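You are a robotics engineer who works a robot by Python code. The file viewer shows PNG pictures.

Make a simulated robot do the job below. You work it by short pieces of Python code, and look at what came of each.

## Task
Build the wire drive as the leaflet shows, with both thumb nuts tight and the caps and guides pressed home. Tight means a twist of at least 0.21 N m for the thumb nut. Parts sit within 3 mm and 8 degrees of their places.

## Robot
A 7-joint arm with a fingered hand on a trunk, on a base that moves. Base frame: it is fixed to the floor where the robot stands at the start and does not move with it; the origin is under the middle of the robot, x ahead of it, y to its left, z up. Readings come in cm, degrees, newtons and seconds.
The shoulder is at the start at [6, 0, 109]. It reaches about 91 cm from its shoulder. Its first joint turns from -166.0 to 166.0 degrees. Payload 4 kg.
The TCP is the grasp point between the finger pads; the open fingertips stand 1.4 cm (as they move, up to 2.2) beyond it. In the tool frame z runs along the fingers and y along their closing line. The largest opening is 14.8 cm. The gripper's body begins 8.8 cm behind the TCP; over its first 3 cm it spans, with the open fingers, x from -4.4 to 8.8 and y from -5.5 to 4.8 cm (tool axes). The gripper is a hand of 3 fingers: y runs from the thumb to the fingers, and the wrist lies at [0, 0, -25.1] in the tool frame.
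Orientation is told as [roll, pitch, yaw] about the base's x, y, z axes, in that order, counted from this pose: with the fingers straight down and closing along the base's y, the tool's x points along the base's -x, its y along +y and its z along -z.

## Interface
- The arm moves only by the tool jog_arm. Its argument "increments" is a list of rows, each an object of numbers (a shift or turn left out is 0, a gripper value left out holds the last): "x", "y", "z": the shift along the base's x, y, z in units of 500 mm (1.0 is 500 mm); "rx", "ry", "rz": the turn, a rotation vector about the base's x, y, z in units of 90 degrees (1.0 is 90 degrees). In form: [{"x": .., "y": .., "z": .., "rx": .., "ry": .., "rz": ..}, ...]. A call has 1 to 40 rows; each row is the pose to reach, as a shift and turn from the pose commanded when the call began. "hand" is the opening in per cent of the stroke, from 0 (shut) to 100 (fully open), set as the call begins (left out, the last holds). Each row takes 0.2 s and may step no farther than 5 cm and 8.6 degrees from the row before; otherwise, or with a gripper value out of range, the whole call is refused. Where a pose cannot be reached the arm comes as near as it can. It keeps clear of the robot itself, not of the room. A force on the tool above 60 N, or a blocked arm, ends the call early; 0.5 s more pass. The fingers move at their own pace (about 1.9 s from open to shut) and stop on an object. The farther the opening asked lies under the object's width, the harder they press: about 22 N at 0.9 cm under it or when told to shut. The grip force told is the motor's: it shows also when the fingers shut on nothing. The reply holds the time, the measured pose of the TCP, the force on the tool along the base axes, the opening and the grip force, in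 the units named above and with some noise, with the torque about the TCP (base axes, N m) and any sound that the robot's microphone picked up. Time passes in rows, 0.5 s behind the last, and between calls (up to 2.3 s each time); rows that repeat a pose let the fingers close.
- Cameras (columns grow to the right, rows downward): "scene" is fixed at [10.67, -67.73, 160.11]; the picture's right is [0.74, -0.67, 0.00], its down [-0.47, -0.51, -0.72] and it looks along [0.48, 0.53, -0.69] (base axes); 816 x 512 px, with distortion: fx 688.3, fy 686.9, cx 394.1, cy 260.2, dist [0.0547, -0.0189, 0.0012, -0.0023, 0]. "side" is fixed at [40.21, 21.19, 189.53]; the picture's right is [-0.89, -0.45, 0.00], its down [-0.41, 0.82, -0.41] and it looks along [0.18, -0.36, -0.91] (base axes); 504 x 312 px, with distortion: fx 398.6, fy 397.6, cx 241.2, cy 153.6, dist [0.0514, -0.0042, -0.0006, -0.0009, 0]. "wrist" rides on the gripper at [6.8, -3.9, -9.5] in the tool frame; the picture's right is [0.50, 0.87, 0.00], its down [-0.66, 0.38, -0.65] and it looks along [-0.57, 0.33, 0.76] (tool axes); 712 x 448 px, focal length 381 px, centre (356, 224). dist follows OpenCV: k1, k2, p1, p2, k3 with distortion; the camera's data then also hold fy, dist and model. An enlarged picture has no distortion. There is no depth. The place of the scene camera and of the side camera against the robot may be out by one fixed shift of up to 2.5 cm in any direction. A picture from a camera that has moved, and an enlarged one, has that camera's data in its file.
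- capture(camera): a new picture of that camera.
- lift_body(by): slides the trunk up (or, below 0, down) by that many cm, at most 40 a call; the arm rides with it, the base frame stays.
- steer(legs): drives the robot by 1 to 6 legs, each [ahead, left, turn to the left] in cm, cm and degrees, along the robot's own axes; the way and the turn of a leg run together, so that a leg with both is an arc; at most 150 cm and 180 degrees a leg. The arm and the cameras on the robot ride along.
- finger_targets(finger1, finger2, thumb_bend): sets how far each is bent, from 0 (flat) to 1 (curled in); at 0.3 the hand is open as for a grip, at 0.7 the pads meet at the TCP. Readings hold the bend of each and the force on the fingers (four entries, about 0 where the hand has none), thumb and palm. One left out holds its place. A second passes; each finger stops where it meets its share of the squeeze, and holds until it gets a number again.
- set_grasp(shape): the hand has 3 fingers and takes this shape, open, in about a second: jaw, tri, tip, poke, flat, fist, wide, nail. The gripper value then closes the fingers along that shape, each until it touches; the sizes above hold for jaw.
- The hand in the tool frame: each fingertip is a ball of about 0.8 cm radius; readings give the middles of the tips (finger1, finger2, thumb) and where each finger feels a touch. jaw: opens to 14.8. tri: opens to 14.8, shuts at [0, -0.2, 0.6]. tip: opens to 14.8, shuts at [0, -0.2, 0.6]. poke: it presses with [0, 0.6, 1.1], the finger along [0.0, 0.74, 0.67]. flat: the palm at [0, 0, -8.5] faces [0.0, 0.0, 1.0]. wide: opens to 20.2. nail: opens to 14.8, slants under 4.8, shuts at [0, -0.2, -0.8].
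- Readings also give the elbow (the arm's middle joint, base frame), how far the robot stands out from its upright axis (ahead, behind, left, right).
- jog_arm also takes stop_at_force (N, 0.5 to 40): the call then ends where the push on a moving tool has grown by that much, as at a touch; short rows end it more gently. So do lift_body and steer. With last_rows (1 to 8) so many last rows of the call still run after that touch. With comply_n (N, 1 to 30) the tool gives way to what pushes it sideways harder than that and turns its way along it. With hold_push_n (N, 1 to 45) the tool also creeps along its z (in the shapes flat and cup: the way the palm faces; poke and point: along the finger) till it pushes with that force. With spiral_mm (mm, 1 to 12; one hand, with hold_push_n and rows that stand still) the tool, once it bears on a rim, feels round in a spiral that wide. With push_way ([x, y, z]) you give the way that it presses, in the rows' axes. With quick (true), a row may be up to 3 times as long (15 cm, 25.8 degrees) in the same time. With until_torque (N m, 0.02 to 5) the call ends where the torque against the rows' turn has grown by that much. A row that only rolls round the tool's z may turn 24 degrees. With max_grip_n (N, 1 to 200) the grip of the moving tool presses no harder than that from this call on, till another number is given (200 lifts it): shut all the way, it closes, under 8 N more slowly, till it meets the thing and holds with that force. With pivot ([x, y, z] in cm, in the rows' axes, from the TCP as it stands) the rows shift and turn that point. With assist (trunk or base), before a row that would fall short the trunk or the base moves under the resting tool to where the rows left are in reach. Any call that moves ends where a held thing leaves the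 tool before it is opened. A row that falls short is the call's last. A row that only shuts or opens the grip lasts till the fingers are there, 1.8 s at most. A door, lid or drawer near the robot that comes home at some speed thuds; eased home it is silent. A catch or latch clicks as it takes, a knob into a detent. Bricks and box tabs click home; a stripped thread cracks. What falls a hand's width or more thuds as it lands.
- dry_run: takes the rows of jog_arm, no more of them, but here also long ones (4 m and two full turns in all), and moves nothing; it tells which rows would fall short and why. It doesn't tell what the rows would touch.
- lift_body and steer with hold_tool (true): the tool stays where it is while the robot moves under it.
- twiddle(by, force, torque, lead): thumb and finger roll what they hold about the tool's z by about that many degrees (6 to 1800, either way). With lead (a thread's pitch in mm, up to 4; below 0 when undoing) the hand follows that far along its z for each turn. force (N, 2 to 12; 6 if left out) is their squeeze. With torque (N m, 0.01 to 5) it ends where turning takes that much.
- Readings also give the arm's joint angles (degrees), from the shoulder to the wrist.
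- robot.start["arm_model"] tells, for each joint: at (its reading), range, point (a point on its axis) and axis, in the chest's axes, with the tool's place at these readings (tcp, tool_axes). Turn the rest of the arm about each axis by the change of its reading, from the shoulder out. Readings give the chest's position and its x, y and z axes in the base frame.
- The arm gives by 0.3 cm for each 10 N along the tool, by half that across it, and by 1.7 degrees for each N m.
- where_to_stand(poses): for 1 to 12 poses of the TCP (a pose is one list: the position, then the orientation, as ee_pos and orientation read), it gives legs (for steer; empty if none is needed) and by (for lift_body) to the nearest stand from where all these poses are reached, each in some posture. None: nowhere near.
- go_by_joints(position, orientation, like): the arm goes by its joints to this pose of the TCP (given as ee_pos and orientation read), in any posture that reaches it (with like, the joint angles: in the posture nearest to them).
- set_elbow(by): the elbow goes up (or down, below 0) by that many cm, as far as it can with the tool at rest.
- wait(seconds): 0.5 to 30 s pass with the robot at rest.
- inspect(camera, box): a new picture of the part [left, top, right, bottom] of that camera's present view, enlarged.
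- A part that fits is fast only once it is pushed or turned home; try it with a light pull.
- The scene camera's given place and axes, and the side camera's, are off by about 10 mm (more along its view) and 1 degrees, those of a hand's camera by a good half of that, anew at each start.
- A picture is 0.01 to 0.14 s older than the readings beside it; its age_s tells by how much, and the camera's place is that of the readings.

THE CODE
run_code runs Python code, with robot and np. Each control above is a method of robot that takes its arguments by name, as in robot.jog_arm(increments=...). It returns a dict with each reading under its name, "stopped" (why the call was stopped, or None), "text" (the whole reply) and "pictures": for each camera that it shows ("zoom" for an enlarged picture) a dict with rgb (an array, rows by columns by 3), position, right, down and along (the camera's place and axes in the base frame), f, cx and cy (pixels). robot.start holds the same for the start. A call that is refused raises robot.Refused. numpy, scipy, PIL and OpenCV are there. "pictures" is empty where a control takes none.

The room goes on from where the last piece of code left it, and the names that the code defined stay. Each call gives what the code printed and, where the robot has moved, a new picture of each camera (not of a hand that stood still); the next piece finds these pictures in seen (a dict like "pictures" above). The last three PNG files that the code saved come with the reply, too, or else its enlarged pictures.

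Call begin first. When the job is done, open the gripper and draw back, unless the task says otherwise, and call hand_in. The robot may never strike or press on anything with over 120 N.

Request:
begin()

```text
The code runs in /workdir/runs/start0.
time: 0.0
ee_pos: [39.06, -7.16, 112.51]
orientation: [0.0, 0.0, 0.1]
ft_force: [1.0, -0.8, -1.2]
wrist_torque: [-0.02, -0.02, -0.03]
grip_width: 14.81
grip_force: 0.1
shape: jaw
bend: [0.3, 0.3, 0.3]
finger forces: [0.0, 0.0, 0.1, 0.0, 0.0, 0.0]
fingertips: [[7.18, 4.07, 0.61], [-7.06, 4.09, 0.6], [0.03, -8.19, 0.59]]
joint angles: [-36.7, -5.2, -46.0, 109.1, -3.9, 74.6, -98.1]
elbow: [7.28, -2.47, 142.63]
trunk travel left (down, up): [-52.5, 6.5]
robot x, y, heading: [0.04, 0.29, -0.1]
stands out: [47.2, 28.5, 31.7, 26.1]
chest position: [0.09, 0.16, 108.94]
chest axes: [[1.0, 0.0, 0.0], [0.0, 1.0, 0.0], [0.0, 0.0, 1.0]]
at 0 s; pictures: scene, wrist, side
```

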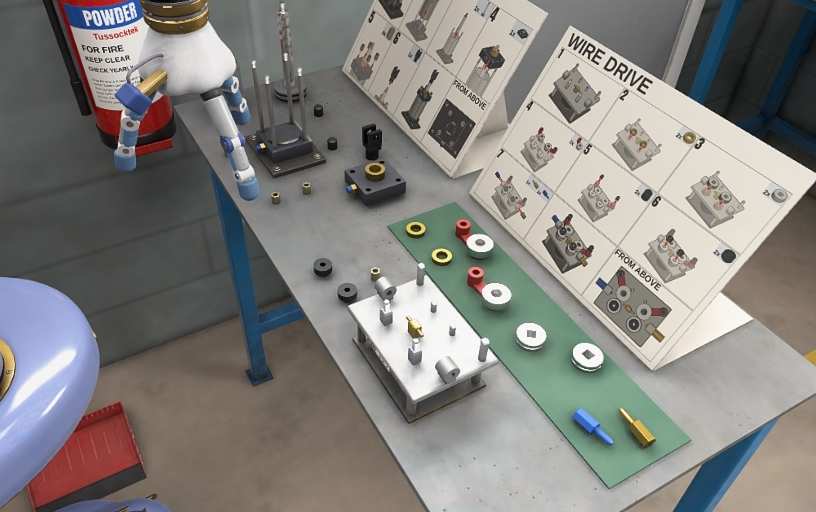

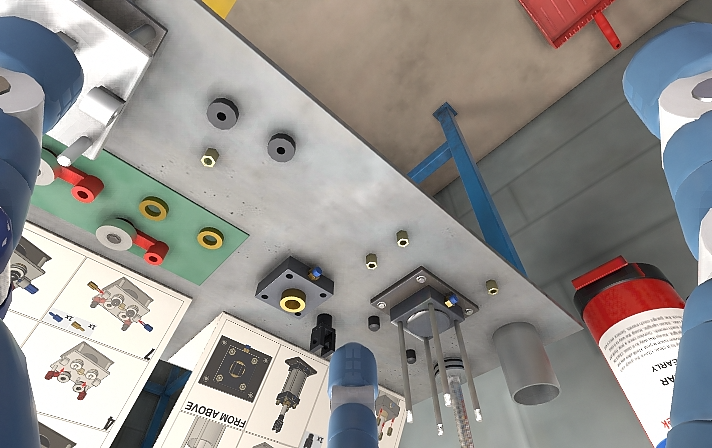

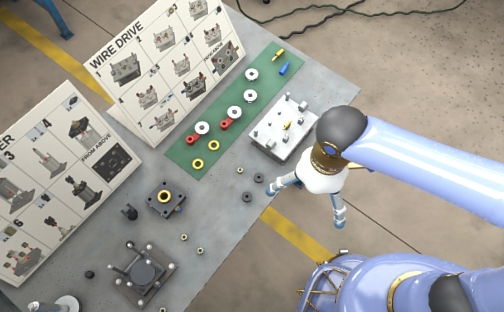

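```python
from PIL import Image
import cv2, os
print(robot.start.keys())
def zoom(cam, box, name=None):
    r = robot.inspect(camera=cam, box=box)
    p = r['pictures']['zoom']
    if name: Image.fromarray(p['rgb']).save(name)
    return p
p=zoom('scene',[470,20,816,380],'z1.png')
print(p['rgb'].shape, {k:v for k,v in p.items() if k!='rgb'})
p=zoom('scene',[530,50,700,190],'z2.png')
p=zoom('scene',[660,140,816,280],'z3.png')
print(robot.start['arm_model'])
print({k:{a:b for a,b in v.items() if a!='rgb'} for k,v in robot.start['pictures'].items()})
```

```text
dict_keys(['stopped', 'text', 'time', 'ee_pos', 'orientation', 'ft_force', 'wrist_torque', 'grip_width', 'grip_force', 'shape', 'bend', 'finger forces', 'fingertips', 'joint angles', 'elbow', 'trunk travel left (down, up)', 'robot x, y, heading', 'stands out', 'chest position', 'chest axes', 'pictures', 'arm_model'])
(510, 816, 3) {'position': array([ 10.67, -67.73, 160.11]), 'right': array([ 0.7412, -0.6713,  0.    ]), 'down': array([-0.4652, -0.5136, -0.721 ]), 'along': array([ 0.484 ,  0.5344, -0.6929]), 'f': 977.2, 'cx': 224.1, 'cy': 339.8, 'age_s': 0.019}
{'at': [-36.75, -5.21, -46.01, 109.06, -3.9, 74.6, -98.11], 'range': [[-164.0, 164.0], [-84.0, 118.0], [-147.0, 147.0], [2.0, 147.0], [-164.0, 164.0], [-115.0, 115.0], [-172.0, 172.0]], 'point': [[6.0, 0.0, -16.17], [6.0, -0.01, 0.02], [5.26, -0.55, 10.08], [7.15, -2.43, 33.77], [17.95, -4.22, 34.53], [38.94, -7.21, 28.69], [38.94, -7.21, 21.69]], 'axis': [[0.0, 0.0, -1.0], [-0.5983, 0.8013, 0.0], [-0.0727, -0.0543, 0.9959], [0.1586, 0.9852, 0.0653], [0.9544, -0.136, -0.2656], [0.141, 0.99, -0.0002], [-0.0001, -0.0002, -1.0]], 'slides': [False, False, False, False, False, False, False], 'tcp': [38.93, -7.21, 3.62], 'tool_axes': [[-1.0, 0.0, 0.0001], [0.0, 1.0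, -0.0002], [-0.0001, -0.0002, -1.0]]}
{'scene': {'position': array([ 10.67, -67.73, 160.11]), 'right': array([ 0.7412, -0.6713,  0.    ]), 'down': array([-0.4652, -0.5136, -0.721 ]), 'along': array([ 0.484 ,  0.5344, -0.6929]), 'f': 688.3, 'cx': 394.1, 'cy': 260.2, 'fy': 686.9, 'dist': array([ 0.0547, -0.0189,  0.0012, -0.0023,  0.    ]), 'model': 'radial', 'age_s': 0.019}, 'wrist': {'position': array([ 32.15, -11.08, 122.  ]), 'right': array([-5.001e-01,  8.660e-01,  2.000e-04]), 'down': array([0.6551, 0.3781, 0.6541]), 'along': array([ 0.5664,  0.3272, -0.7565]), 'f': 381.3, 'cx': 356.0, 'cy': 224.0, 'age_s': 0.019}, 'side': {'position': array([ 40.21,  21.19, 189.53]), 'right': array([-0.8931, -0.4499,  0.    ]), 'down': array([-0.4111,  0.816 , -0.4063]), 'along': array([ 0.1828, -0.3629, -0.9137]), 'f': 398.6, 'cx': 241.2, 'cy': 153.6, 'fy': 397.6, 'dist': array([ 0.0514, -0.0042, -0.0006, -0.0009,  0.    ]), 'model': 'radial', 'age_s': 0.016}}
at 0 s; pictures: z1.png, z2.png, z3.png
```

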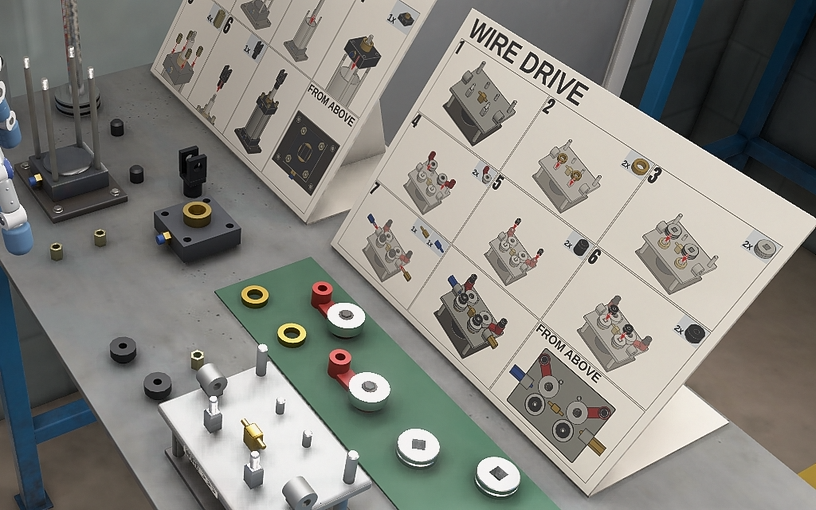

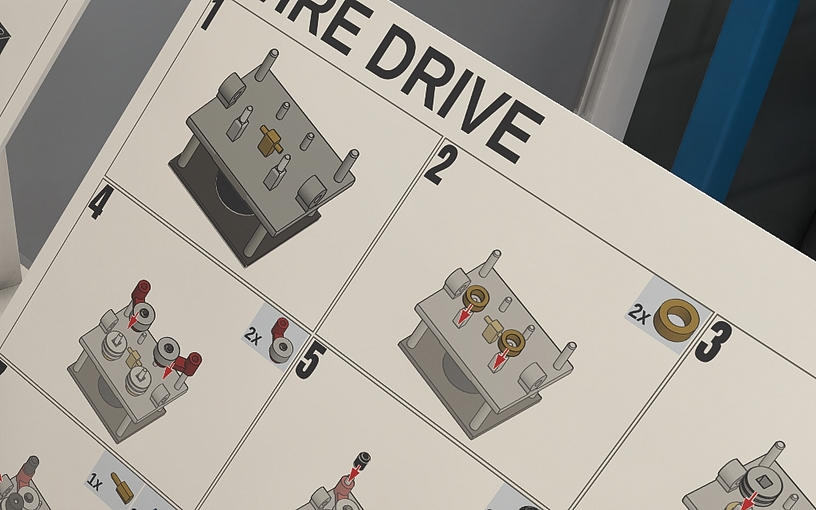

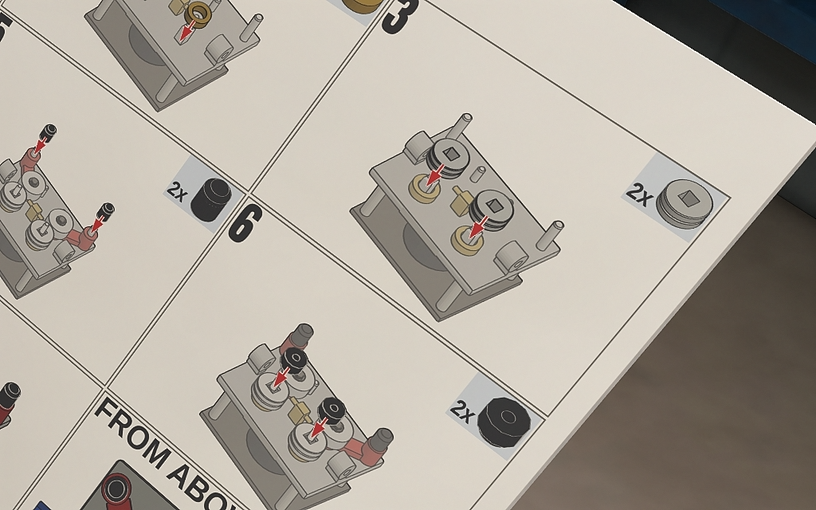

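```python
p=zoom('scene',[470,160,570,230],'z1.png')
p=zoom('scene',[520,200,620,280],'z2.png')
p=zoom('scene',[580,250,700,360],'z3.png')
```

```text
at 0 s; pictures: z1.png, z2.png, z3.png
```

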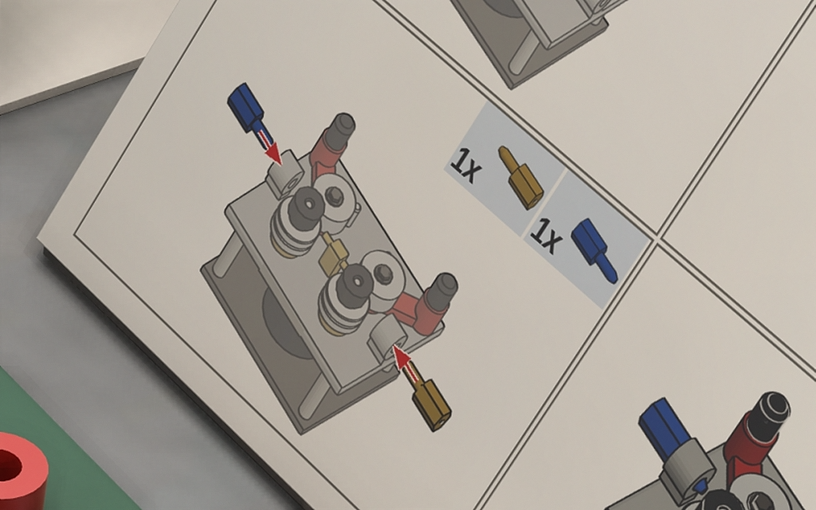

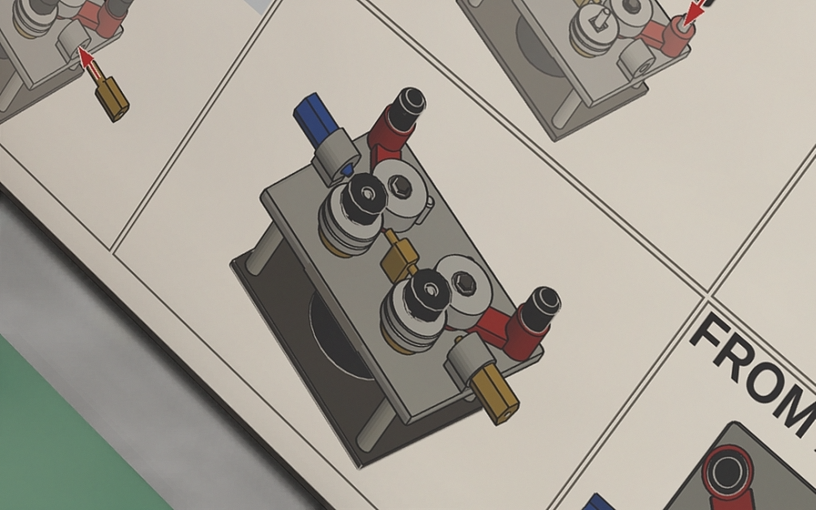

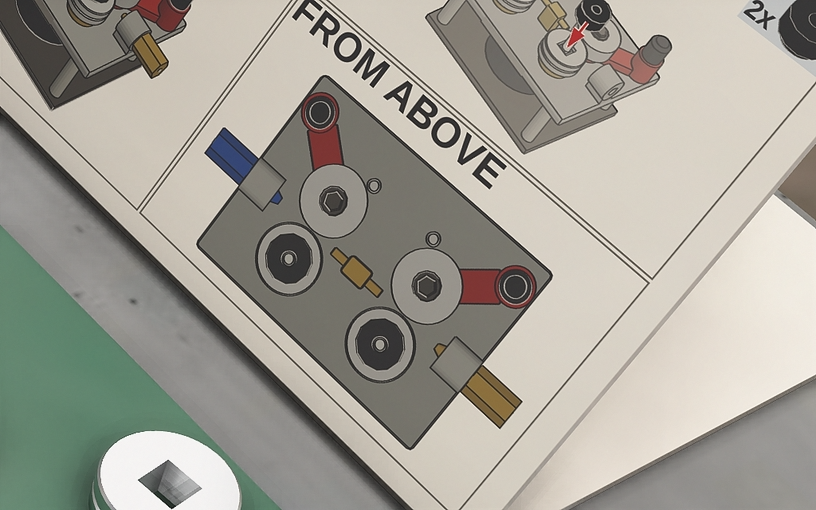

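```python
p=zoom('scene',[300,250,520,420],'z1.png')
p=zoom('scene',[390,200,570,330],'z2.png')
p=zoom('scene',[490,310,700,480],'z3.png')
```

```text
at 0 s; pictures: z1.png, z2.png, z3.png
```

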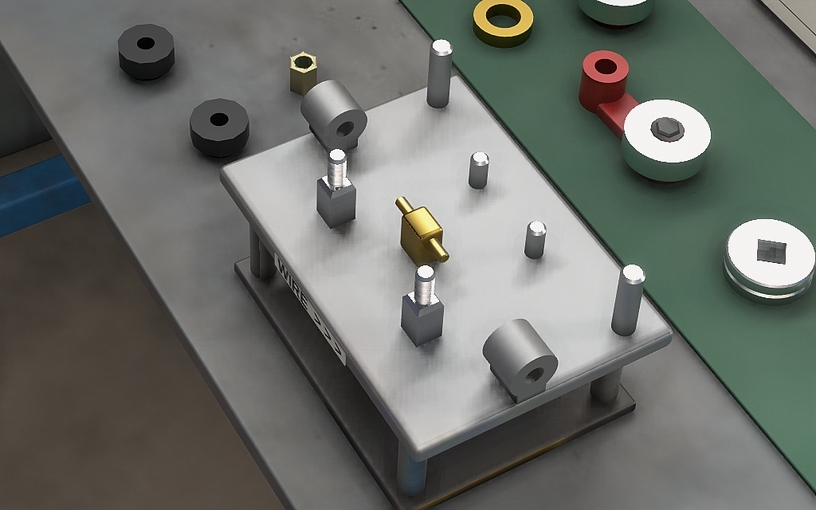

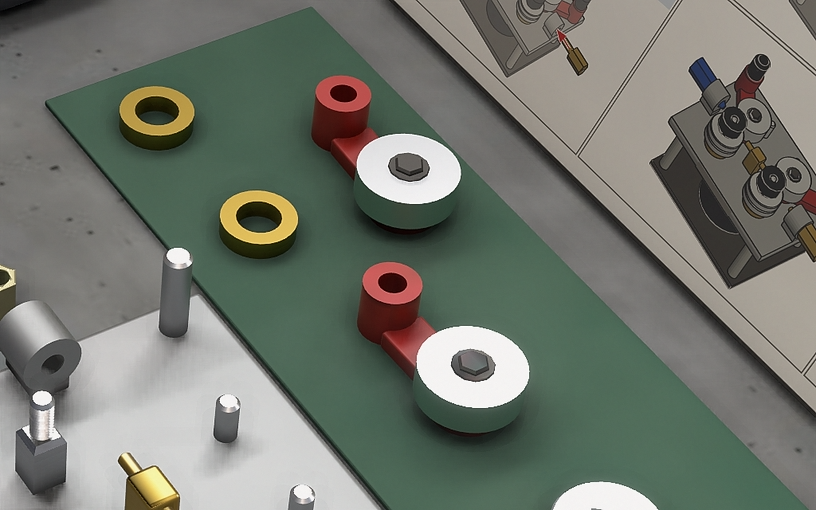

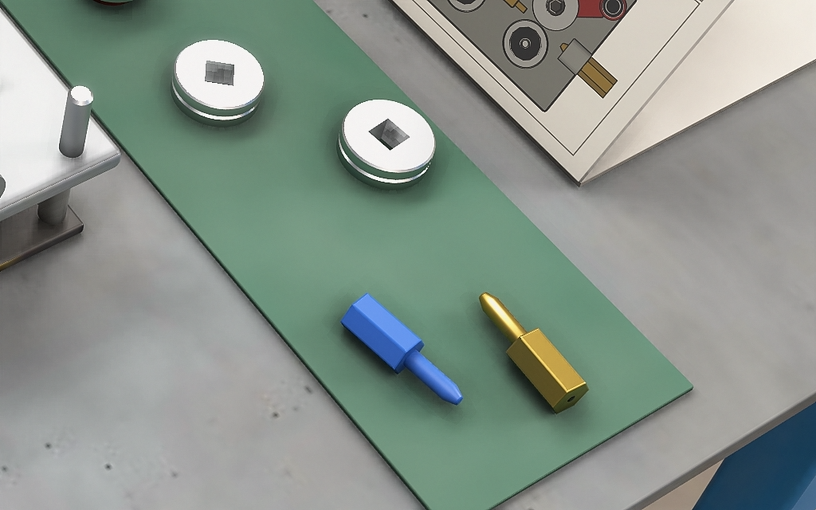

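```python
p=zoom('scene',[230,60,420,220],'z1.png')
p=zoom('side',[0,70,160,290],'z2.png')
p=zoom('side',[140,30,340,230],'z3.png')
```

```text
at 0 s; pictures: z1.png, z2.png, z3.png
```

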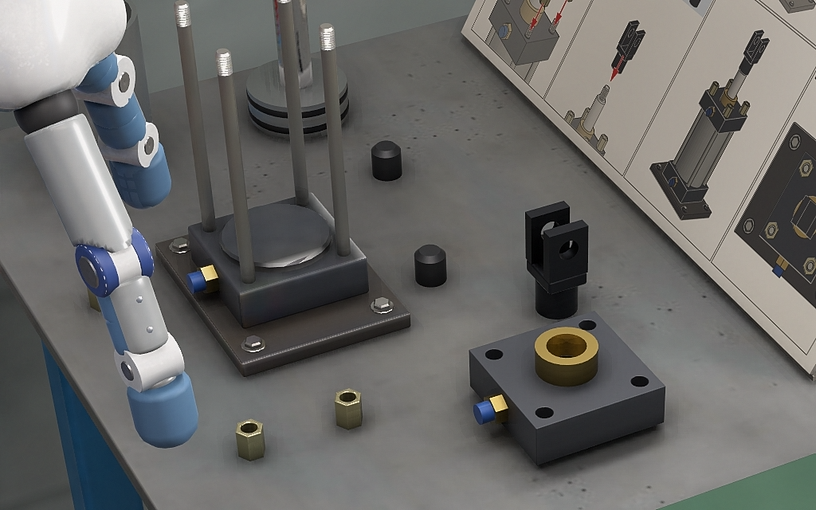

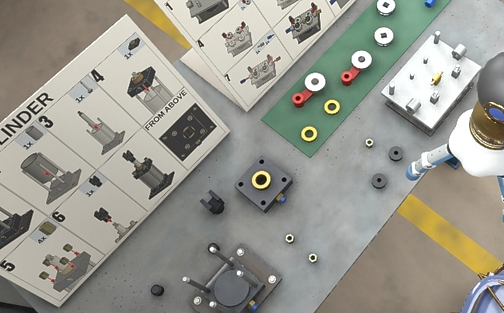

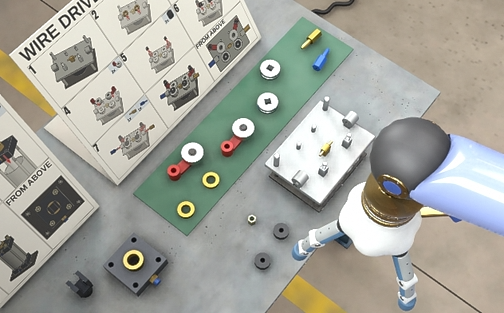

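```python
import time
from scipy.spatial.transform import Rotation as Rot
np.set_printoptions(precision=2, suppress=True, linewidth=160)
def ray(p,u,v):
    fx=p['f']; fy=p.get('fy',fx)
    if 'dist' in p:
        K=np.array([[fx,0,p['cx']],[0,fy,p['cy']],[0,0,1]])
        x,y=cv2.undistortPoints(np.array([[[u,v]]],float),K,np.array(p['dist']))[0,0]
    else:
        x=(u-p['cx'])/fx; y=(v-p['cy'])/fy
    d=np.array(p['right'])*x+np.array(p['down'])*y+np.array(p['along'])
    return np.array(p['position'],float), d/np.linalg.norm(d)
def onz(p,u,v,z):
    o,d=ray(p,u,v); return o+d*(z-o[2])/d[2]
def tri(obs):
    A=np.zeros((3,3)); b=np.zeros(3); rs=[ray(*o) for o in obs]
    for o,d in rs:
        M=np.eye(3)-np.outer(d,d); A+=M; b+=M@o
    X=np.linalg.solve(A,b)
    return X,[round(float(np.linalg.norm(np.cross(X-o,d))),2) for o,d in rs]
def proj(p,X):
    X=np.atleast_2d(X)-np.array(p['position'])
    c=np.stack([X@p['right'],X@p['down'],X@p['along']],1)
    x=c[:,0]/c[:,2]; y=c[:,1]/c[:,2]
    if 'dist' in p:
        k1,k2,p1,p2,k3=p['dist']; r2=x*x+y*y; s=1+k1*r2+k2*r2*r2+k3*r2**3
        x,y=x*s+2*p1*x*y+p2*(r2+2*x*x), y*s+p1*(r2+2*y*y)+2*p2*x*y
    return np.stack([p['f']*x+p['cx'],p.get('fy',p['f'])*y+p['cy']],1)
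P0=robot.start['pictures']; S,W,D=P0['scene'],P0['wrist'],P0['side']
for n,o in dict(nutA=[(S,323,264),(W,282,150),(D,247,196)],nutB=[(S,347,289),(W,222,115),(D,259,177)],
   ring1=[(S,415.5,228),(W,210,239),(D,198,163)],ring2=[(S,441.5,255),(W,153,209),(D,213,145)],
   hub1=[(S,463,224),(W,153,258),(D,190,139)],hub2=[(S,475,271),(W,83,194),(D,224,125)],
   rol1=[(S,531,333),(D,250,96)],rol2=[(S,588,354),(D,251,74)],post1=[(S,421,266),(W,64,160)],
   cap1=[(S,332,140),(W,374,326)],cap2=[(S,318,107),(W,409,359),(D,89,274)],blue=[(S,586,420),(D,283,71)],brass=[(S,642,433),(D,280,52)]).items():
    print(n,*tri(o))
```

```text
nutA [52.15 -7.78 89.98] [0.89, 0.51, 1.21]
nutB [ 51.62 -13.91  89.88] [0.88, 0.51, 1.27]
ring1 [ 68.39 -10.37  89.01] [0.92, 0.63, 1.22]
ring2 [ 67.39 -17.18  88.63] [0.94, 0.66, 1.24]
hub1 [ 73.7  -15.41  90.05] [0.88, 0.57, 1.08]
hub2 [ 67.42 -23.67  89.98] [0.77, 0.57, 1.02]
rol1 [ 65.49 -35.89  89.08] [0.94, 0.94]
rol2 [ 68.64 -43.05  88.75] [1.06, 1.06]
post1 [ 56.29 -22.5   97.26] [0.12, 0.12]
cap1 [69.83 13.59 92.13] [0.55, 0.55]
cap2 [77.73 26.16 89.79] [1.21, 1.06, 0.64]
blue [ 60.57 -48.81  88.17] [1.07, 1.07]
brass [ 64.1  -54.45  88.46] [1.28, 1.28]
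at 0 s; pictures: none, as the robot has not moved
```

```python
for uv in [(213,172),(300,310),(425,508),(816,365),(620,512)]:
    print(uv,onz(S,*uv,88))
print('plate')
for uv in [(348,306),(421,279),(499,362),(410,398)]:
    print(uv,onz(S,*uv,94))
print('leaflet')
for uv in [(470,192),(653,370),(456,178),(342,70)]:
    print(uv,onz(S,*uv,88))
print(robot.where_to_stand(poses=[[52,-8,89,0,0,0],[74,-15,89,0,0,0],[64,-54,89,0,0,0],[69,-43,89,0,0,0],[50,-30,100,0,0,0]])['text'])
print(robot.where_to_stand(poses=[[52,-8,89,0,0,0],[74,-15,89,0,0,0],[64,-54,89,0,0,0],[69,-43,89,0,0,0],[50,-30,100,0,0,0],[78,26,89,0,0,0]])['text'])
r=robot.wait(seconds=0.5); print(r['text'])
```

```text
(213, 172) [52.64 25.37 88.  ]
(300, 310) [ 44.48 -10.74  88.  ]
(425, 508) [ 37.27 -43.43  88.  ]
(816, 365) [ 88.3  -63.06  88.  ]
(620, 512) [ 52.73 -57.89  88.  ]
plate
(348, 306) [ 46.67 -19.09  94.  ]
(421, 279) [ 57.08 -21.89  94.  ]
(499, 362) [ 54.33 -38.27  94.  ]
(410, 398) [ 42.9  -34.87  94.  ]
leaflet
(470, 192) [81.69 -8.38 88.  ]
(653, 370) [ 72.07 -49.68  88.  ]
(456, 178) [82.74 -4.08 88.  ]
(342, 70) [91.92 38.33 88.  ]
legs: [[15.0, -22.5, 0.0]]
by: 0.0
legs: [[37.5, -15.0, 0.0]]
by: -20.0
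time: 0.5
ee_pos: [39.05, -7.16, 112.5]
orientation: [0.0, 0.0, 0.1]
ft_force: [-0.4, -0.2, -0.4]
mean force: [-0.45, -0.29, 0.27]
wrist_torque: [0.02, 0.01, 0.0]
grip_width: 14.81
grip_force: 0.0
shape: jaw
bend: [0.3, 0.3, 0.3]
finger forces: [0.1, 0.1, 0.0, 0.1, 0.0, 0.1]
fingertips: [[7.18, 4.07, 0.61], [-7.06, 4.09, 0.6], [0.03, -8.19, 0.59]]
joint angles: [-36.8, -5.2, -46.0, 109.1, -3.9, 74.6, -98.1]
elbow: [7.28, -2.4, 142.53]
trunk travel left (down, up): [-52.5, 6.5]
robot x, y, heading: [0.04, 0.29, -0.1]
stands out: [47.2, 28.5, 31.7, 26.1]
chest position: [0.09, 0.15, 108.94]
chest axes: [[1.0, 0.0, 0.0], [0.0, 1.0, 0.0], [0.0, 0.0, 1.0]]
at 1 s; pictures: scene, wrist, side
```

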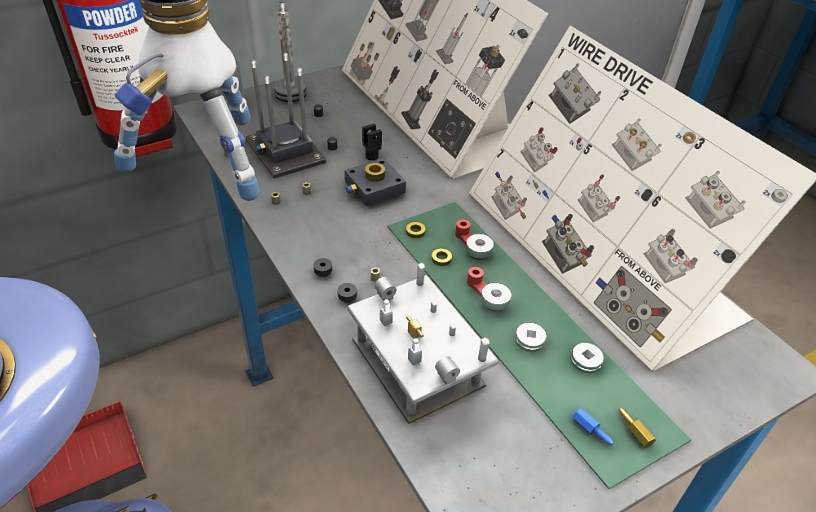

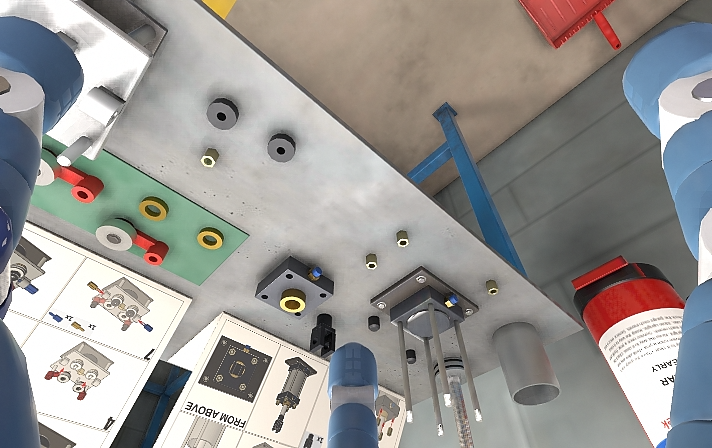

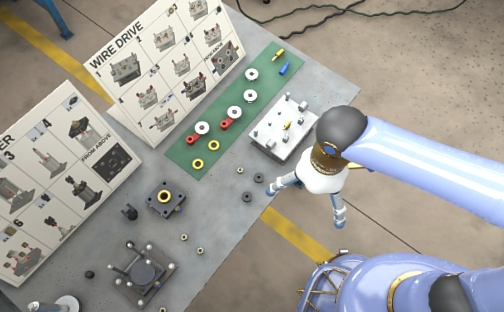

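```python
for uv in [(28,470),(122,403),(146,465),(40,510),(258,376)]:
    print(uv,onz(S,*uv,1))
for uv in [(520,5),(553,48),(620,47),(445,112)]:
    print(uv,onz(W,*uv,1))
R0=np.diag([-1.,1,-1])
def Rof(o): return Rot.from_euler('xyz',o,degrees=True).as_matrix()@R0
def oof(R): return Rot.from_matrix(R@R0).as_euler('xyz',degrees=True)
last=r
def show(r,extra=()):
    print('t',r['time'],'pos',r['ee_pos'],'ori',r['orientation'],'F',r.get('mean force',r['ft_force']),'T',r['wrist_torque'],'w',r['grip_width'],'gf',r['grip_force'],'stop',r['stopped'],*[(k,r[k]) for k in extra])
    known=['time','ee_pos','orientation','ft_force','mean force','wrist_torque','grip_width','grip_force','shape','bend','finger forces','fingertips','joint angles','elbow','trunk travel','robot x','stands out','chest']
    for l in r['text'].split('\n'):
        if not any(l.startswith(k) for k in known): print('   >>',l)
def row(d=(0,0,0),rv=(0,0,0)):
    return dict(x=float(d[0])/50,y=float(d[1])/50,z=float(d[2])/50,rx=float(rv[0])/90,ry=float(rv[1])/90,rz=float(rv[2])/90)
def jog(rows,quiet=False,**kw):
    global last
    last=robot.jog_arm(increments=rows,**kw)
    if not quiet or last['stopped']: show(last)
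    return last
def lin(d=(0,0,0),rv=(0,0,0),step=3.0,rstep=7.0,hold=0):
    d=np.array(d,float); rv=np.array(rv,float)
    n=int(max(1,np.ceil(np.linalg.norm(d)/step-1e-9),np.ceil(np.linalg.norm(rv)/rstep-1e-9)))
    return [row(d*(i+1)/n,rv*(i+1)/n) for i in range(n)]+[row(d,rv)]*hold
def rel(d=(0,0,0),rv=(0,0,0),step=3.0,rstep=7.0,hold=0,quiet=False,**kw):
    return jog(lin(d,rv,step,rstep,hold),quiet=quiet,**kw)
def delta(pos=None,ori=None):
    d=np.zeros(3) if pos is None else np.array(pos,float)-np.array(last['ee_pos'])
    rv=np.zeros(3) if ori is None else Rot.from_matrix(Rof(ori)@Rof(last['orientation']).T).as_rotvec(degrees=True)
    return d,rv
def goto(pos=None,ori=None,step=3.0,rstep=7.0,fine=0,quiet=False,**kw):
    d,rv=delta(pos,ori)
    r=rel(d,rv,step,rstep,hold=1,quiet=True,**kw)
    for i in range(fine):
        if r['stopped']: break
        d,rv=delta(pos,ori)
        if np.linalg.norm(d)<0.03 and np.linalg.norm(rv)<0.2: break
        r=rel(d,rv,hold=2,quiet=True)
    if not quiet and not r['stopped']: show(r)
    return r
def do(name,quiet=False,**kw):
    global last
    last=getattr(robot,name)(**kw)
    if not quiet: show(last)
    return last
def cap(cam='wrist',name=None):
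    r=robot.capture(camera=cam); p=r['pictures'][cam]
    if name: Image.fromarray(p['rgb']).save(name)
    return p
rr=robot.capture(camera='wrist'); print(rr.keys(), rr['text'])
```

```text
(28, 470) [ 3.52 60.18  1.  ]
(122, 403) [29.48 63.01  1.  ]
(146, 465) [25.42 41.62  1.  ]
(40, 510) [ 1.58 47.8   1.  ]
(258, 376) [61.55 45.72  1.  ]
(520, 5) [29.48 40.49  1.  ]
(553, 48) [32.79 57.53  1.  ]
(620, 47) [22.57 74.68  1.  ]
(445, 112) [64.96 42.27  1.  ]
dict_keys(['stopped', 'text', 'taken', 'pictures']) taken
at 1 s; pictures: none, as the robot has not moved
```

```python
r=do('steer',legs=[[6,-20,-12]]); print(r['robot x, y, heading'],r['stands out'],r['joint angles'])
```

```text
t 2.4 pos [40.14, -36.54, 112.57] ori [0.0, -0.1, -12.2] F [0.5, -1.0, -0.6] T [0.02, 0.0, 0.0] w 14.81 gf 0.0 stop None
[3.8, -21.37, -12.3] [47.2, 34.0, 32.6, 31.7] [-36.7, -5.2, -46.0, 109.1, -3.9, 74.6, -98.1]
at 2 s; pictures: scene, wrist, side
```

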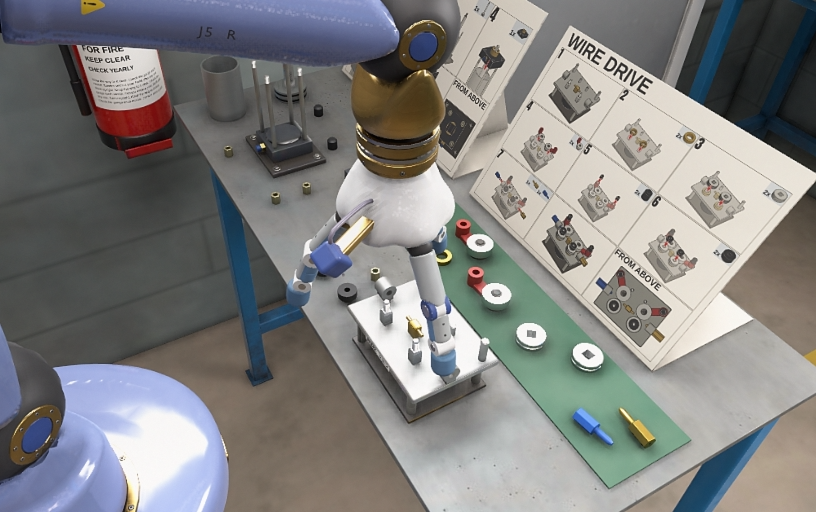

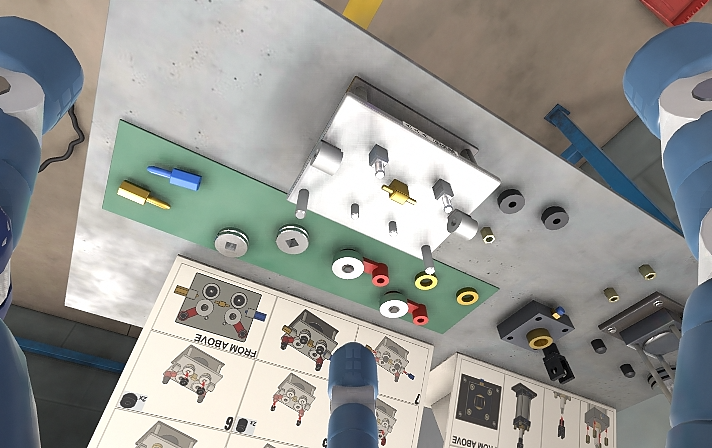

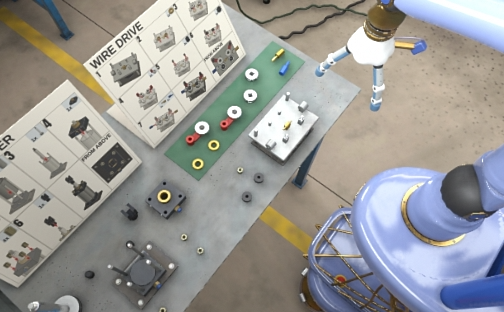

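```python
r=do('steer',legs=[[4,0,0]]); print(r['robot x, y, heading'])
views=[]
def snap(tag=''):
    p=cap('wrist'); p=dict(p); p['ee']=np.array(last['ee_pos']); p['ori']=np.array(last['orientation']); p['tag']=tag
    views.append(p); return p
poses=[([48,-30,110],[0,0,-12]),([46,-26,106],[0,0,-45]),([48,-22,110],[0,0,-85]),([52,-22,108],[0,0,-125]),([55,-25,110],[0,0,-165]),([55,-28,108],[0,0,-205])]
for pos,ori in poses:
    goto(pos,ori); do('wait',seconds=0.5,quiet=True); p=snap(); print(last['joint angles'])
def sheet(ps,name,cols=2):
    ims=[p['rgb'] if isinstance(p,dict) else p for p in ps]
    while len(ims)%cols: ims.append(np.zeros_like(ims[0]))
    Image.fromarray(np.vstack([np.hstack(ims[i:i+cols]) for i in range(0,len(ims),cols)])).save(name)
sheet(views,'s1.png')
```

```text
t 3.5 pos [44.2, -37.44, 112.54] ori [0.0, -0.1, -12.2] F [0.1, -0.7, -0.1] T [0.01, -0.02, 0.02] w 14.81 gf 0.0 stop None
[7.63, -21.97, -12.3]
t 4.8 pos [47.83, -29.9, 110.11] ori [-0.1, -0.1, -12.3] F [0.5, 0.2, 0.2] T [0.01, -0.01, 0.0] w 14.81 gf 0.1 stop None
   >> joints allow a turn about the tool's z of: [260.0, -80.0]
[-40.9, -0.7, -39.2, 110.3, -0.5, 70.2, -88.1]
t 6.7 pos [46.14, -25.96, 105.96] ori [-0.1, 0.4, -44.9] F [0.2, -0.2, 1.0] T [-0.01, 0.01, 0.0] w 14.81 gf 0.0 stop None
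   >> joints allow a turn about the tool's z of: [220.0, -120.0]
[-42.4, -2.2, -34.0, 119.4, -1.2, 62.8, -48.7]
t 9.2 pos [47.74, -21.95, 110.04] ori [0.3, 0.0, -85.1] F [-0.5, 0.3, 0.2] T [0.01, -0.04, -0.01] w 14.81 gf 0.0 stop None
   >> joints allow a turn about the tool's z of: [170.0, -170.0]
[-43.3, -1.9, -28.2, 111.7, -1.1, 69.8, -1.7]
t 11.3 pos [52.22, -22.26, 107.98] ori [-0.4, -0.2, -125.2] F [-0.7, 0.4, 0.1] T [-0.01, -0.02, -0.02] w 14.81 gf 0.0 stop None
   >> joints allow a turn about the tool's z of: [140.0, -200.0]
[-40.9, 7.8, -29.6, 105.6, 4.3, 68.0, 32.6]
t 13.4 pos [54.97, -24.69, 110.0] ori [0.0, -0.2, -165.3] F [0.6, 0.1, 0.0] T [0.0, 0.0, 0.01] w 14.81 gf 0.1 stop None
   >> joints allow a turn about the tool's z of: [150.0, -240.0]
[-43.7, 12.8, -39.1, 97.4, 8.2, 72.8, 65.7]
t 15.7 pos [55.28, -28.13, 107.85] ori [0.3, 0.3, 155.1] F [1.1, -0.1, 0.1] T [-0.03, -0.01, -0.03] w 14.81 gf 0.0 stop None
   >> joints allow a turn about the tool's z of: [120.0, -280.0]
[-43.6, 15.6, -45.1, 99.1, 11.3, 69.8, 98.1]
at 16 s; pictures: scene, wrist, side, s1.png
```

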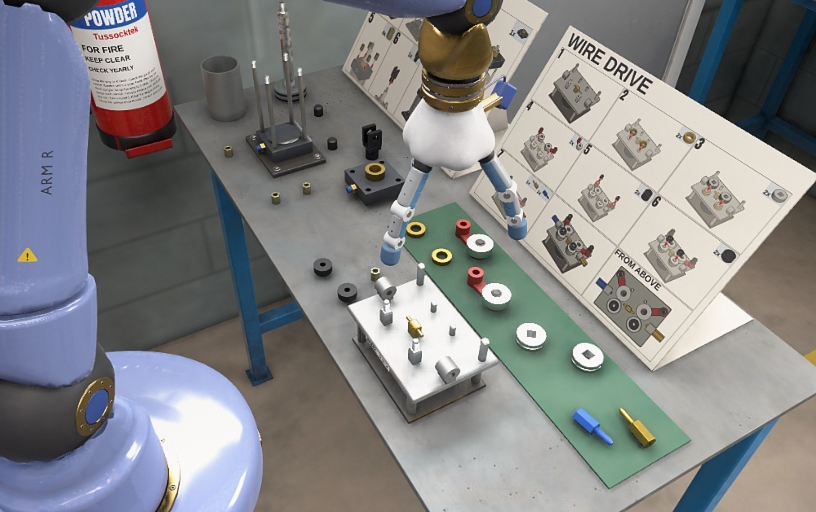

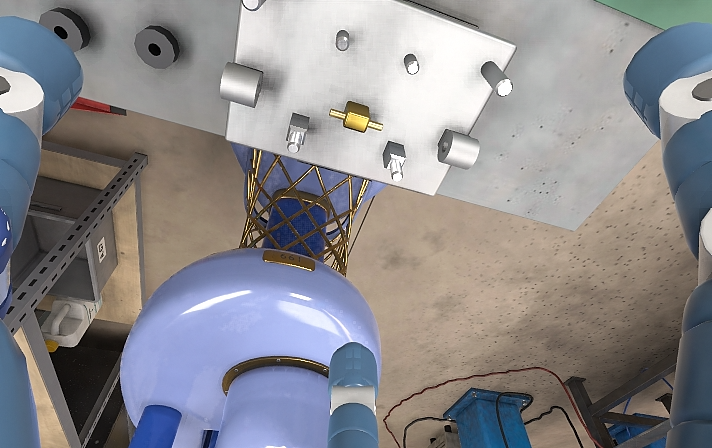

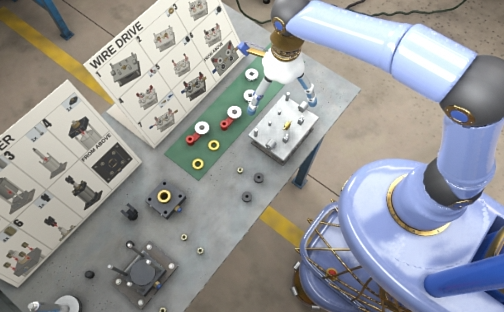

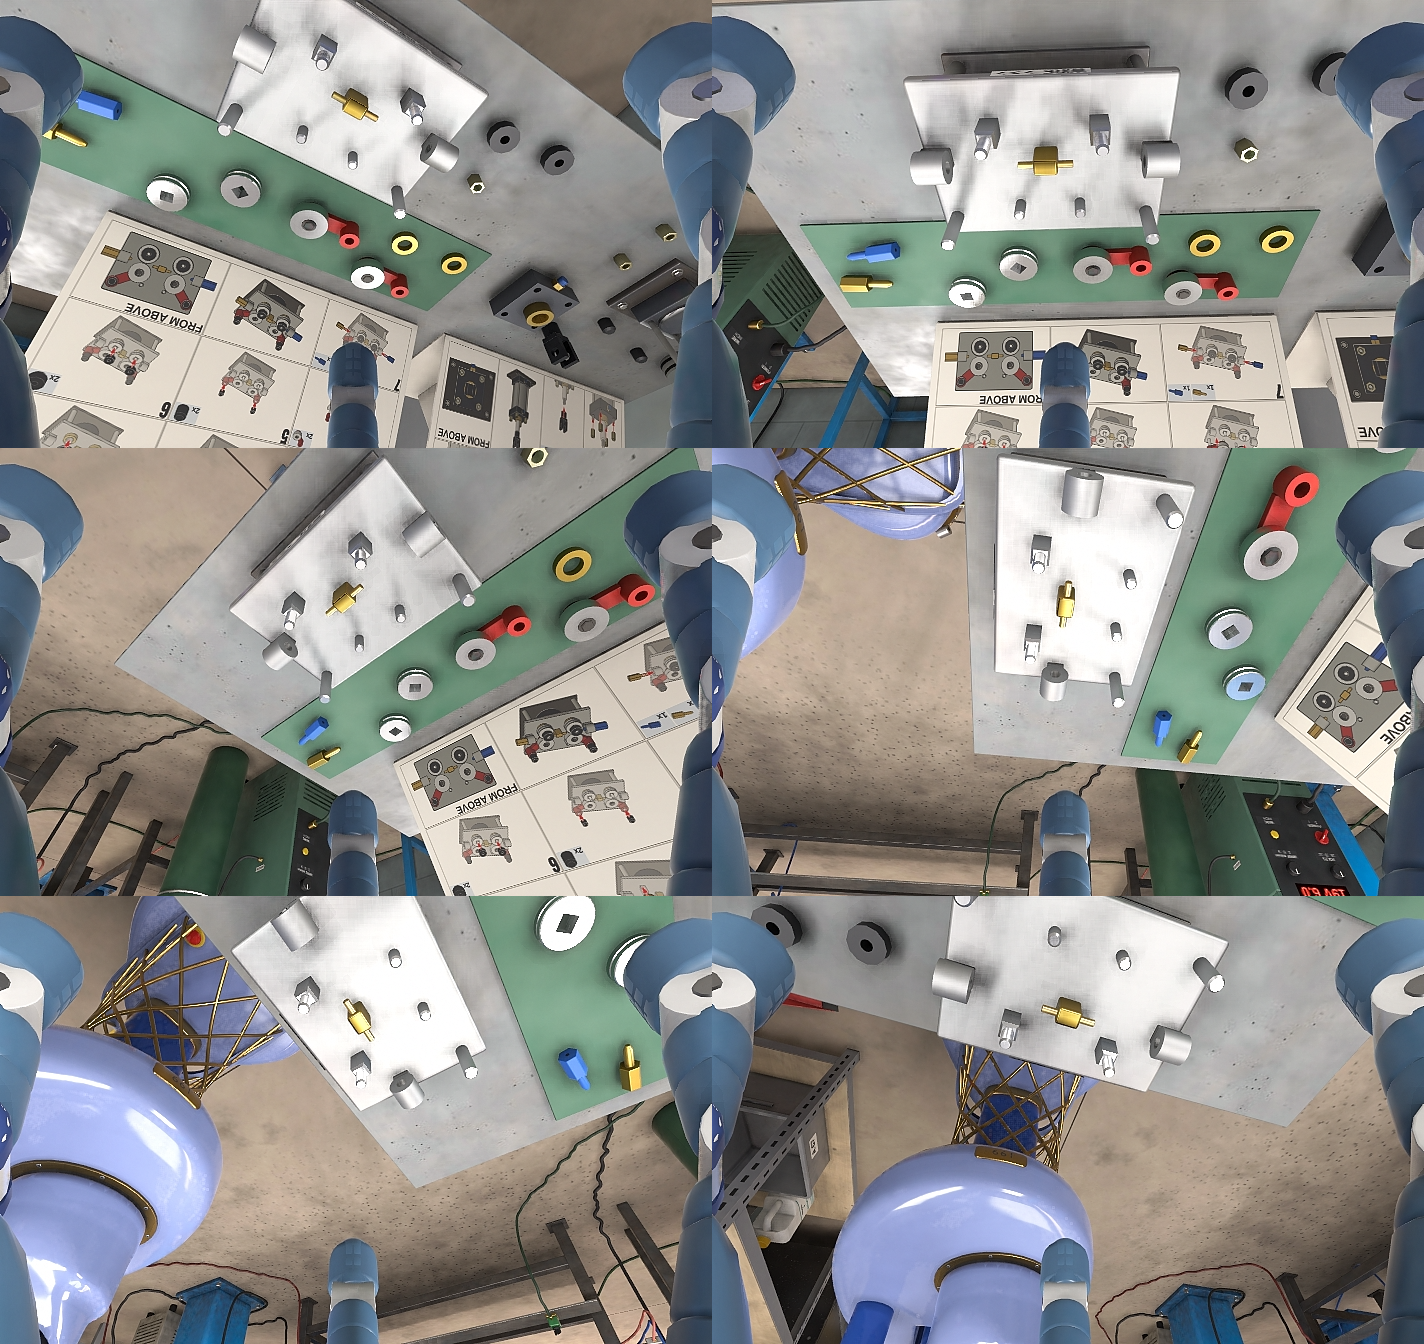

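```python
np.set_printoptions(precision=4)
for b in [[0,0,178,112],[178,0,356,112],[178,112,356,224],[0,0,356,224],[100,100,200,200]]:
    t=time.time(); p=zoom('wrist',b); print(p['rgb'].shape,{k:v for k,v in p.items() if k!='rgb'},round(time.time()-t,2))
for v in views:
    R=Rof(v['ori']); print(R.T@(v['position']-v['ee']), R.T@v['along'], R.T@v['right'])
np.set_printoptions(precision=2)
```

```text
(448, 712, 3) {'position': array([ 62.92, -27.25, 117.4 ]), 'right': array([ 0.0914, -0.9958,  0.0088]), 'down': array([-0.756 , -0.0637,  0.6514]), 'along': array([-0.6481, -0.0663, -0.7586]), 'f': 1525.0, 'cx': 1424.0, 'cy': 896.0, 'age_s': 0.023} 1.82
(448, 712, 3) {'position': array([ 62.92, -27.25, 117.4 ]), 'right': array([ 0.0914, -0.9958,  0.0088]), 'down': array([-0.756 , -0.0637,  0.6514]), 'along': array([-0.6481, -0.0663, -0.7586]), 'f': 1525.0, 'cx': 712.0, 'cy': 896.0, 'age_s': 0.023} 1.82
(448, 712, 3) {'position': array([ 62.92, -27.25, 117.4 ]), 'right': array([ 0.0914, -0.9958,  0.0088]), 'down': array([-0.756 , -0.0637,  0.6514]), 'along': array([-0.6481, -0.0663, -0.7586]), 'f': 1525.0, 'cx': 712.0, 'cy': 448.0, 'age_s': 0.023} 1.59
(448, 712, 3) {'position': array([ 62.92, -27.25, 117.4 ]), 'right': array([ 0.0914, -0.9958,  0.0088]), 'down': array([-0.756 , -0.0637,  0.6514]), 'along': array([-0.6481, -0.0663, -0.7586]), 'f': 762.5, 'cx': 712.0, 'cy': 448.0, 'age_s': 0.023} 1.78
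(448, 712, 3) {'position': array([ 62.92, -27.25, 117.4 ]), 'right': array([ 0.0914, -0.9958,  0.0088]), 'down': array([-0.756 , -0.0637,  0.6514]), 'along': array([-0.6481, -0.0663, -0.7586]), 'f': 1708.0, 'cx': 1278.9, 'cy': 555.5, 'age_s': 0.023} 1.28
[ 6.6177 -3.8591 -9.4916] [-0.5659  0.3248  0.7578] [ 0.497   0.8678 -0.0008]
[ 6.8469 -3.9314 -9.4556] [-0.5658  0.327   0.7569] [0.5011 0.8654 0.0008]
[ 6.6323 -3.8833 -9.4852] [-0.5676  0.3269  0.7556] [0.501  0.8655 0.002 ]
[ 6.7749 -3.9817 -9.3211] [-0.5664  0.3249  0.7574] [0.4978 0.8673 0.0002]
[ 6.7202 -3.8157 -9.3902] [-0.5642  0.3287  0.7574] [ 0.5014  0.8652 -0.0018]
[ 6.6231 -3.9825 -9.5364] [-0.5639  0.329   0.7574] [ 0.5022  0.8648 -0.0016]
at 16 s; pictures: 043_zoom.png, 044_zoom.png, 045_zoom.png
```

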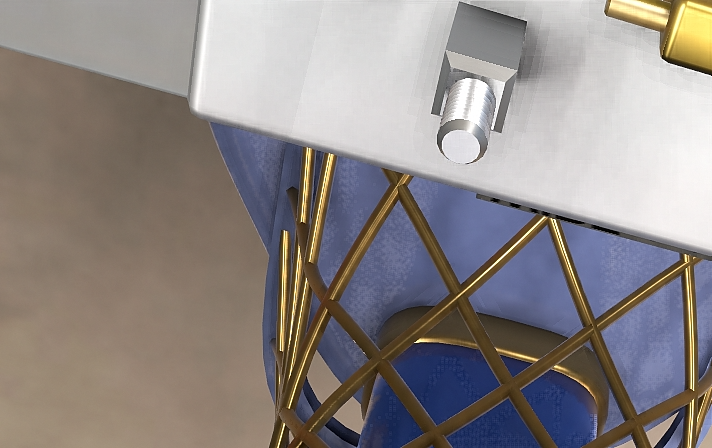

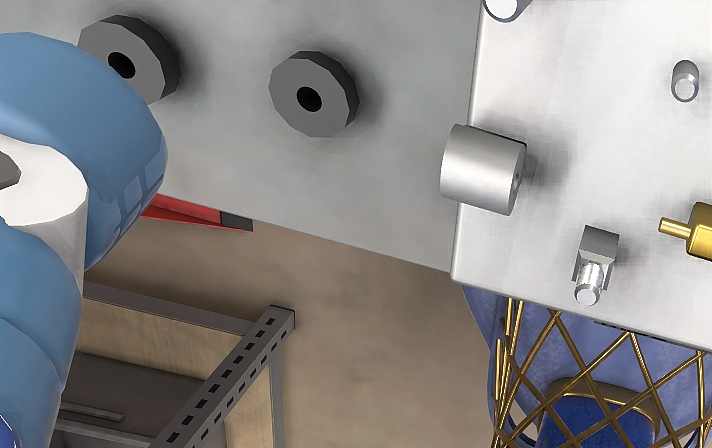

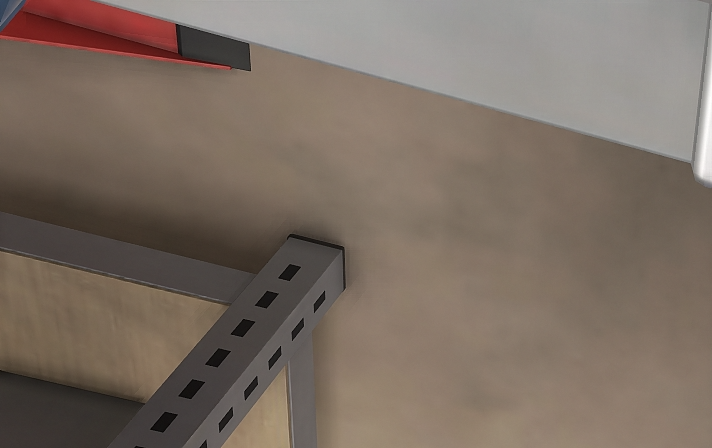

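```python
np.set_printoptions(precision=4)
for i in range(6):
    r=do('wait',seconds=0.5,quiet=True); p=cap('wrist')
    R=Rof(r['orientation'])
    print(r['ee_pos'],r['orientation'],r['joint angles'],p['position'],p['along'],R.T@(p['position']-r['ee_pos']))
r=rel(hold=2); print(r['pictures'].keys())
for k,p in r['pictures'].items(): print(k,p['position'],p['along'])
np.set_printoptions(precision=2)
```

```text
[55.26, -28.14, 107.85] [0.3, 0.3, 155.1] [-43.6, 15.6, -45.1, 99.1, 11.3, 69.8, 98.1] [ 62.92 -27.25 117.4 ] [-0.6482 -0.0663 -0.7586] [ 6.6231 -3.9825 -9.5364]
[55.26, -28.14, 107.85] [0.3, 0.3, 155.1] [-43.6, 15.6, -45.1, 99.1, 11.3, 69.8, 98.1] [ 62.92 -27.25 117.4 ] [-0.6482 -0.0663 -0.7585] [ 6.6231 -3.9825 -9.5364]
[55.26, -28.14, 107.85] [0.3, 0.3, 155.1] [-43.6, 15.6, -45.1, 99.1, 11.3, 69.8, 98.1] [ 62.92 -27.25 117.4 ] [-0.6482 -0.0663 -0.7585] [ 6.6231 -3.9825 -9.5364]
[55.26, -28.14, 107.85] [0.3, 0.3, 155.1] [-43.6, 15.6, -45.1, 99.1, 11.3, 69.8, 98.1] [ 62.92 -27.25 117.4 ] [-0.6482 -0.0663 -0.7586] [ 6.6231 -3.9825 -9.5364]
[55.26, -28.14, 107.85] [0.3, 0.3, 155.1] [-43.6, 15.6, -45.1, 99.1, 11.3, 69.8, 98.1] [ 62.92 -27.25 117.4 ] [-0.6482 -0.0663 -0.7585] [ 6.6231 -3.9825 -9.5364]
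[55.26, -28.14, 107.85] [0.3, 0.3, 155.1] [-43.6, 15.6, -45.1, 99.1, 11.3, 69.8, 98.1] [ 62.92 -27.25 117.4 ] [-0.6482 -0.0663 -0.7586] [ 6.6231 -3.9825 -9.5364]
t 19.9 pos [55.26, -28.14, 107.85] ori [0.3, 0.3, 155.1] F [0.32, 0.2, 0.16] T [0.01, 0.01, 0.01] w 14.81 gf 0.1 stop None
   >> joints allow a turn about the tool's z of: [120.0, -280.0]
dict_keys([])
at 20 s; pictures: scene, wrist, side
```

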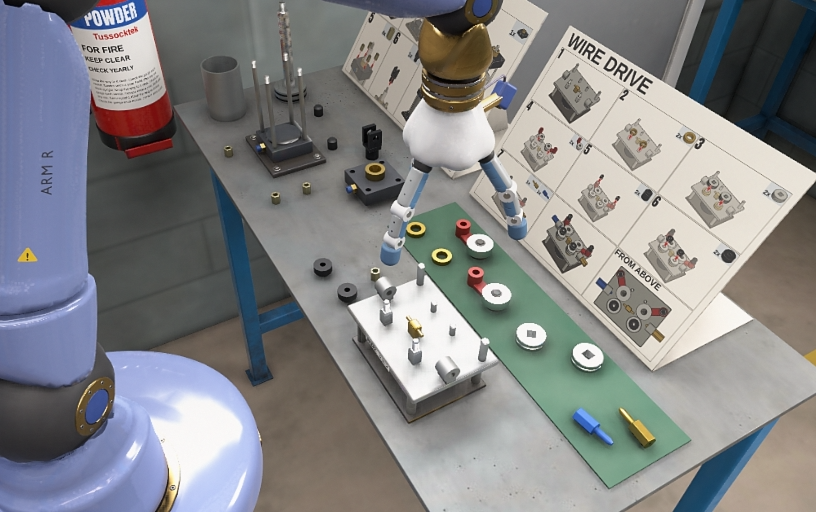

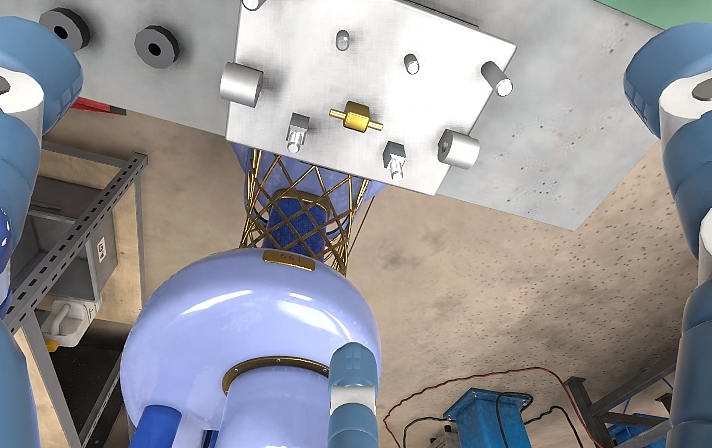

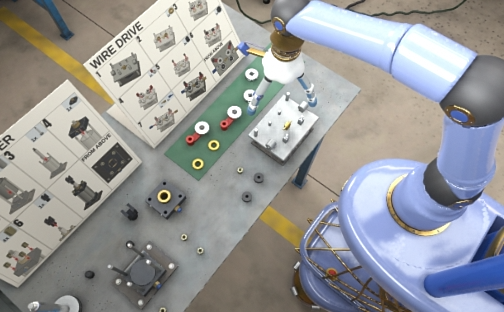

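```python
import glob, pickle
def mosaic(s=2,cam='wrist',tiles=None):
    Wd,H=712,448
    img=np.zeros((H*s,Wd*s,3),np.uint8)
    for j in range(s):
        for i in range(s):
            if tiles and (i,j) not in tiles: continue
            p=zoom(cam,[i*Wd//s,j*H//s,(i+1)*Wd//s,(j+1)*H//s])
            img[j*H:(j+1)*H,i*Wd:(i+1)*Wd]=p['rgb']
    q=dict(p); q['rgb']=img; q['cx']=356.*s; q['cy']=224.*s
    q['ee']=np.array(last['ee_pos']); q['ori']=np.array(last['orientation']); q['ja']=np.array(last['joint angles'])
    return q
def tiltori(yaw,tilt):
    # turn the tool so that the camera looks more steeply down by 'tilt' degrees
    R=Rof([0,0,yaw]); ax=R@np.array([0.5,0.866,0])
    return oof(Rot.from_rotvec(-ax*np.radians(tilt)).as_matrix()@R)
for t in [20]:
    R=Rof(tiltori(-42,t)); print(R@np.array([-0.566,0.327,0.756]))
cv=[]
poses=[([60,-30,110],[0,0,-205]),([58,-22,108],[0,0,-160]),([54,-20,108],[0,0,-120]),([50,-24,106],[0,0,-80]),([46,-27,106],[0,0,-42])]
for pos,ori in poses:
    goto(pos,ori,quiet=True); do('wait',seconds=0.5,quiet=True); cv.append(mosaic(2))
sheet([cv2.resize(c['rgb'],(712,448),interpolation=cv2.INTER_AREA) for c in cv],'s1.png')
```

```text
[ 0.85 -0.18 -0.49]
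at 31 s; pictures: scene, wrist, side, s1.png
```

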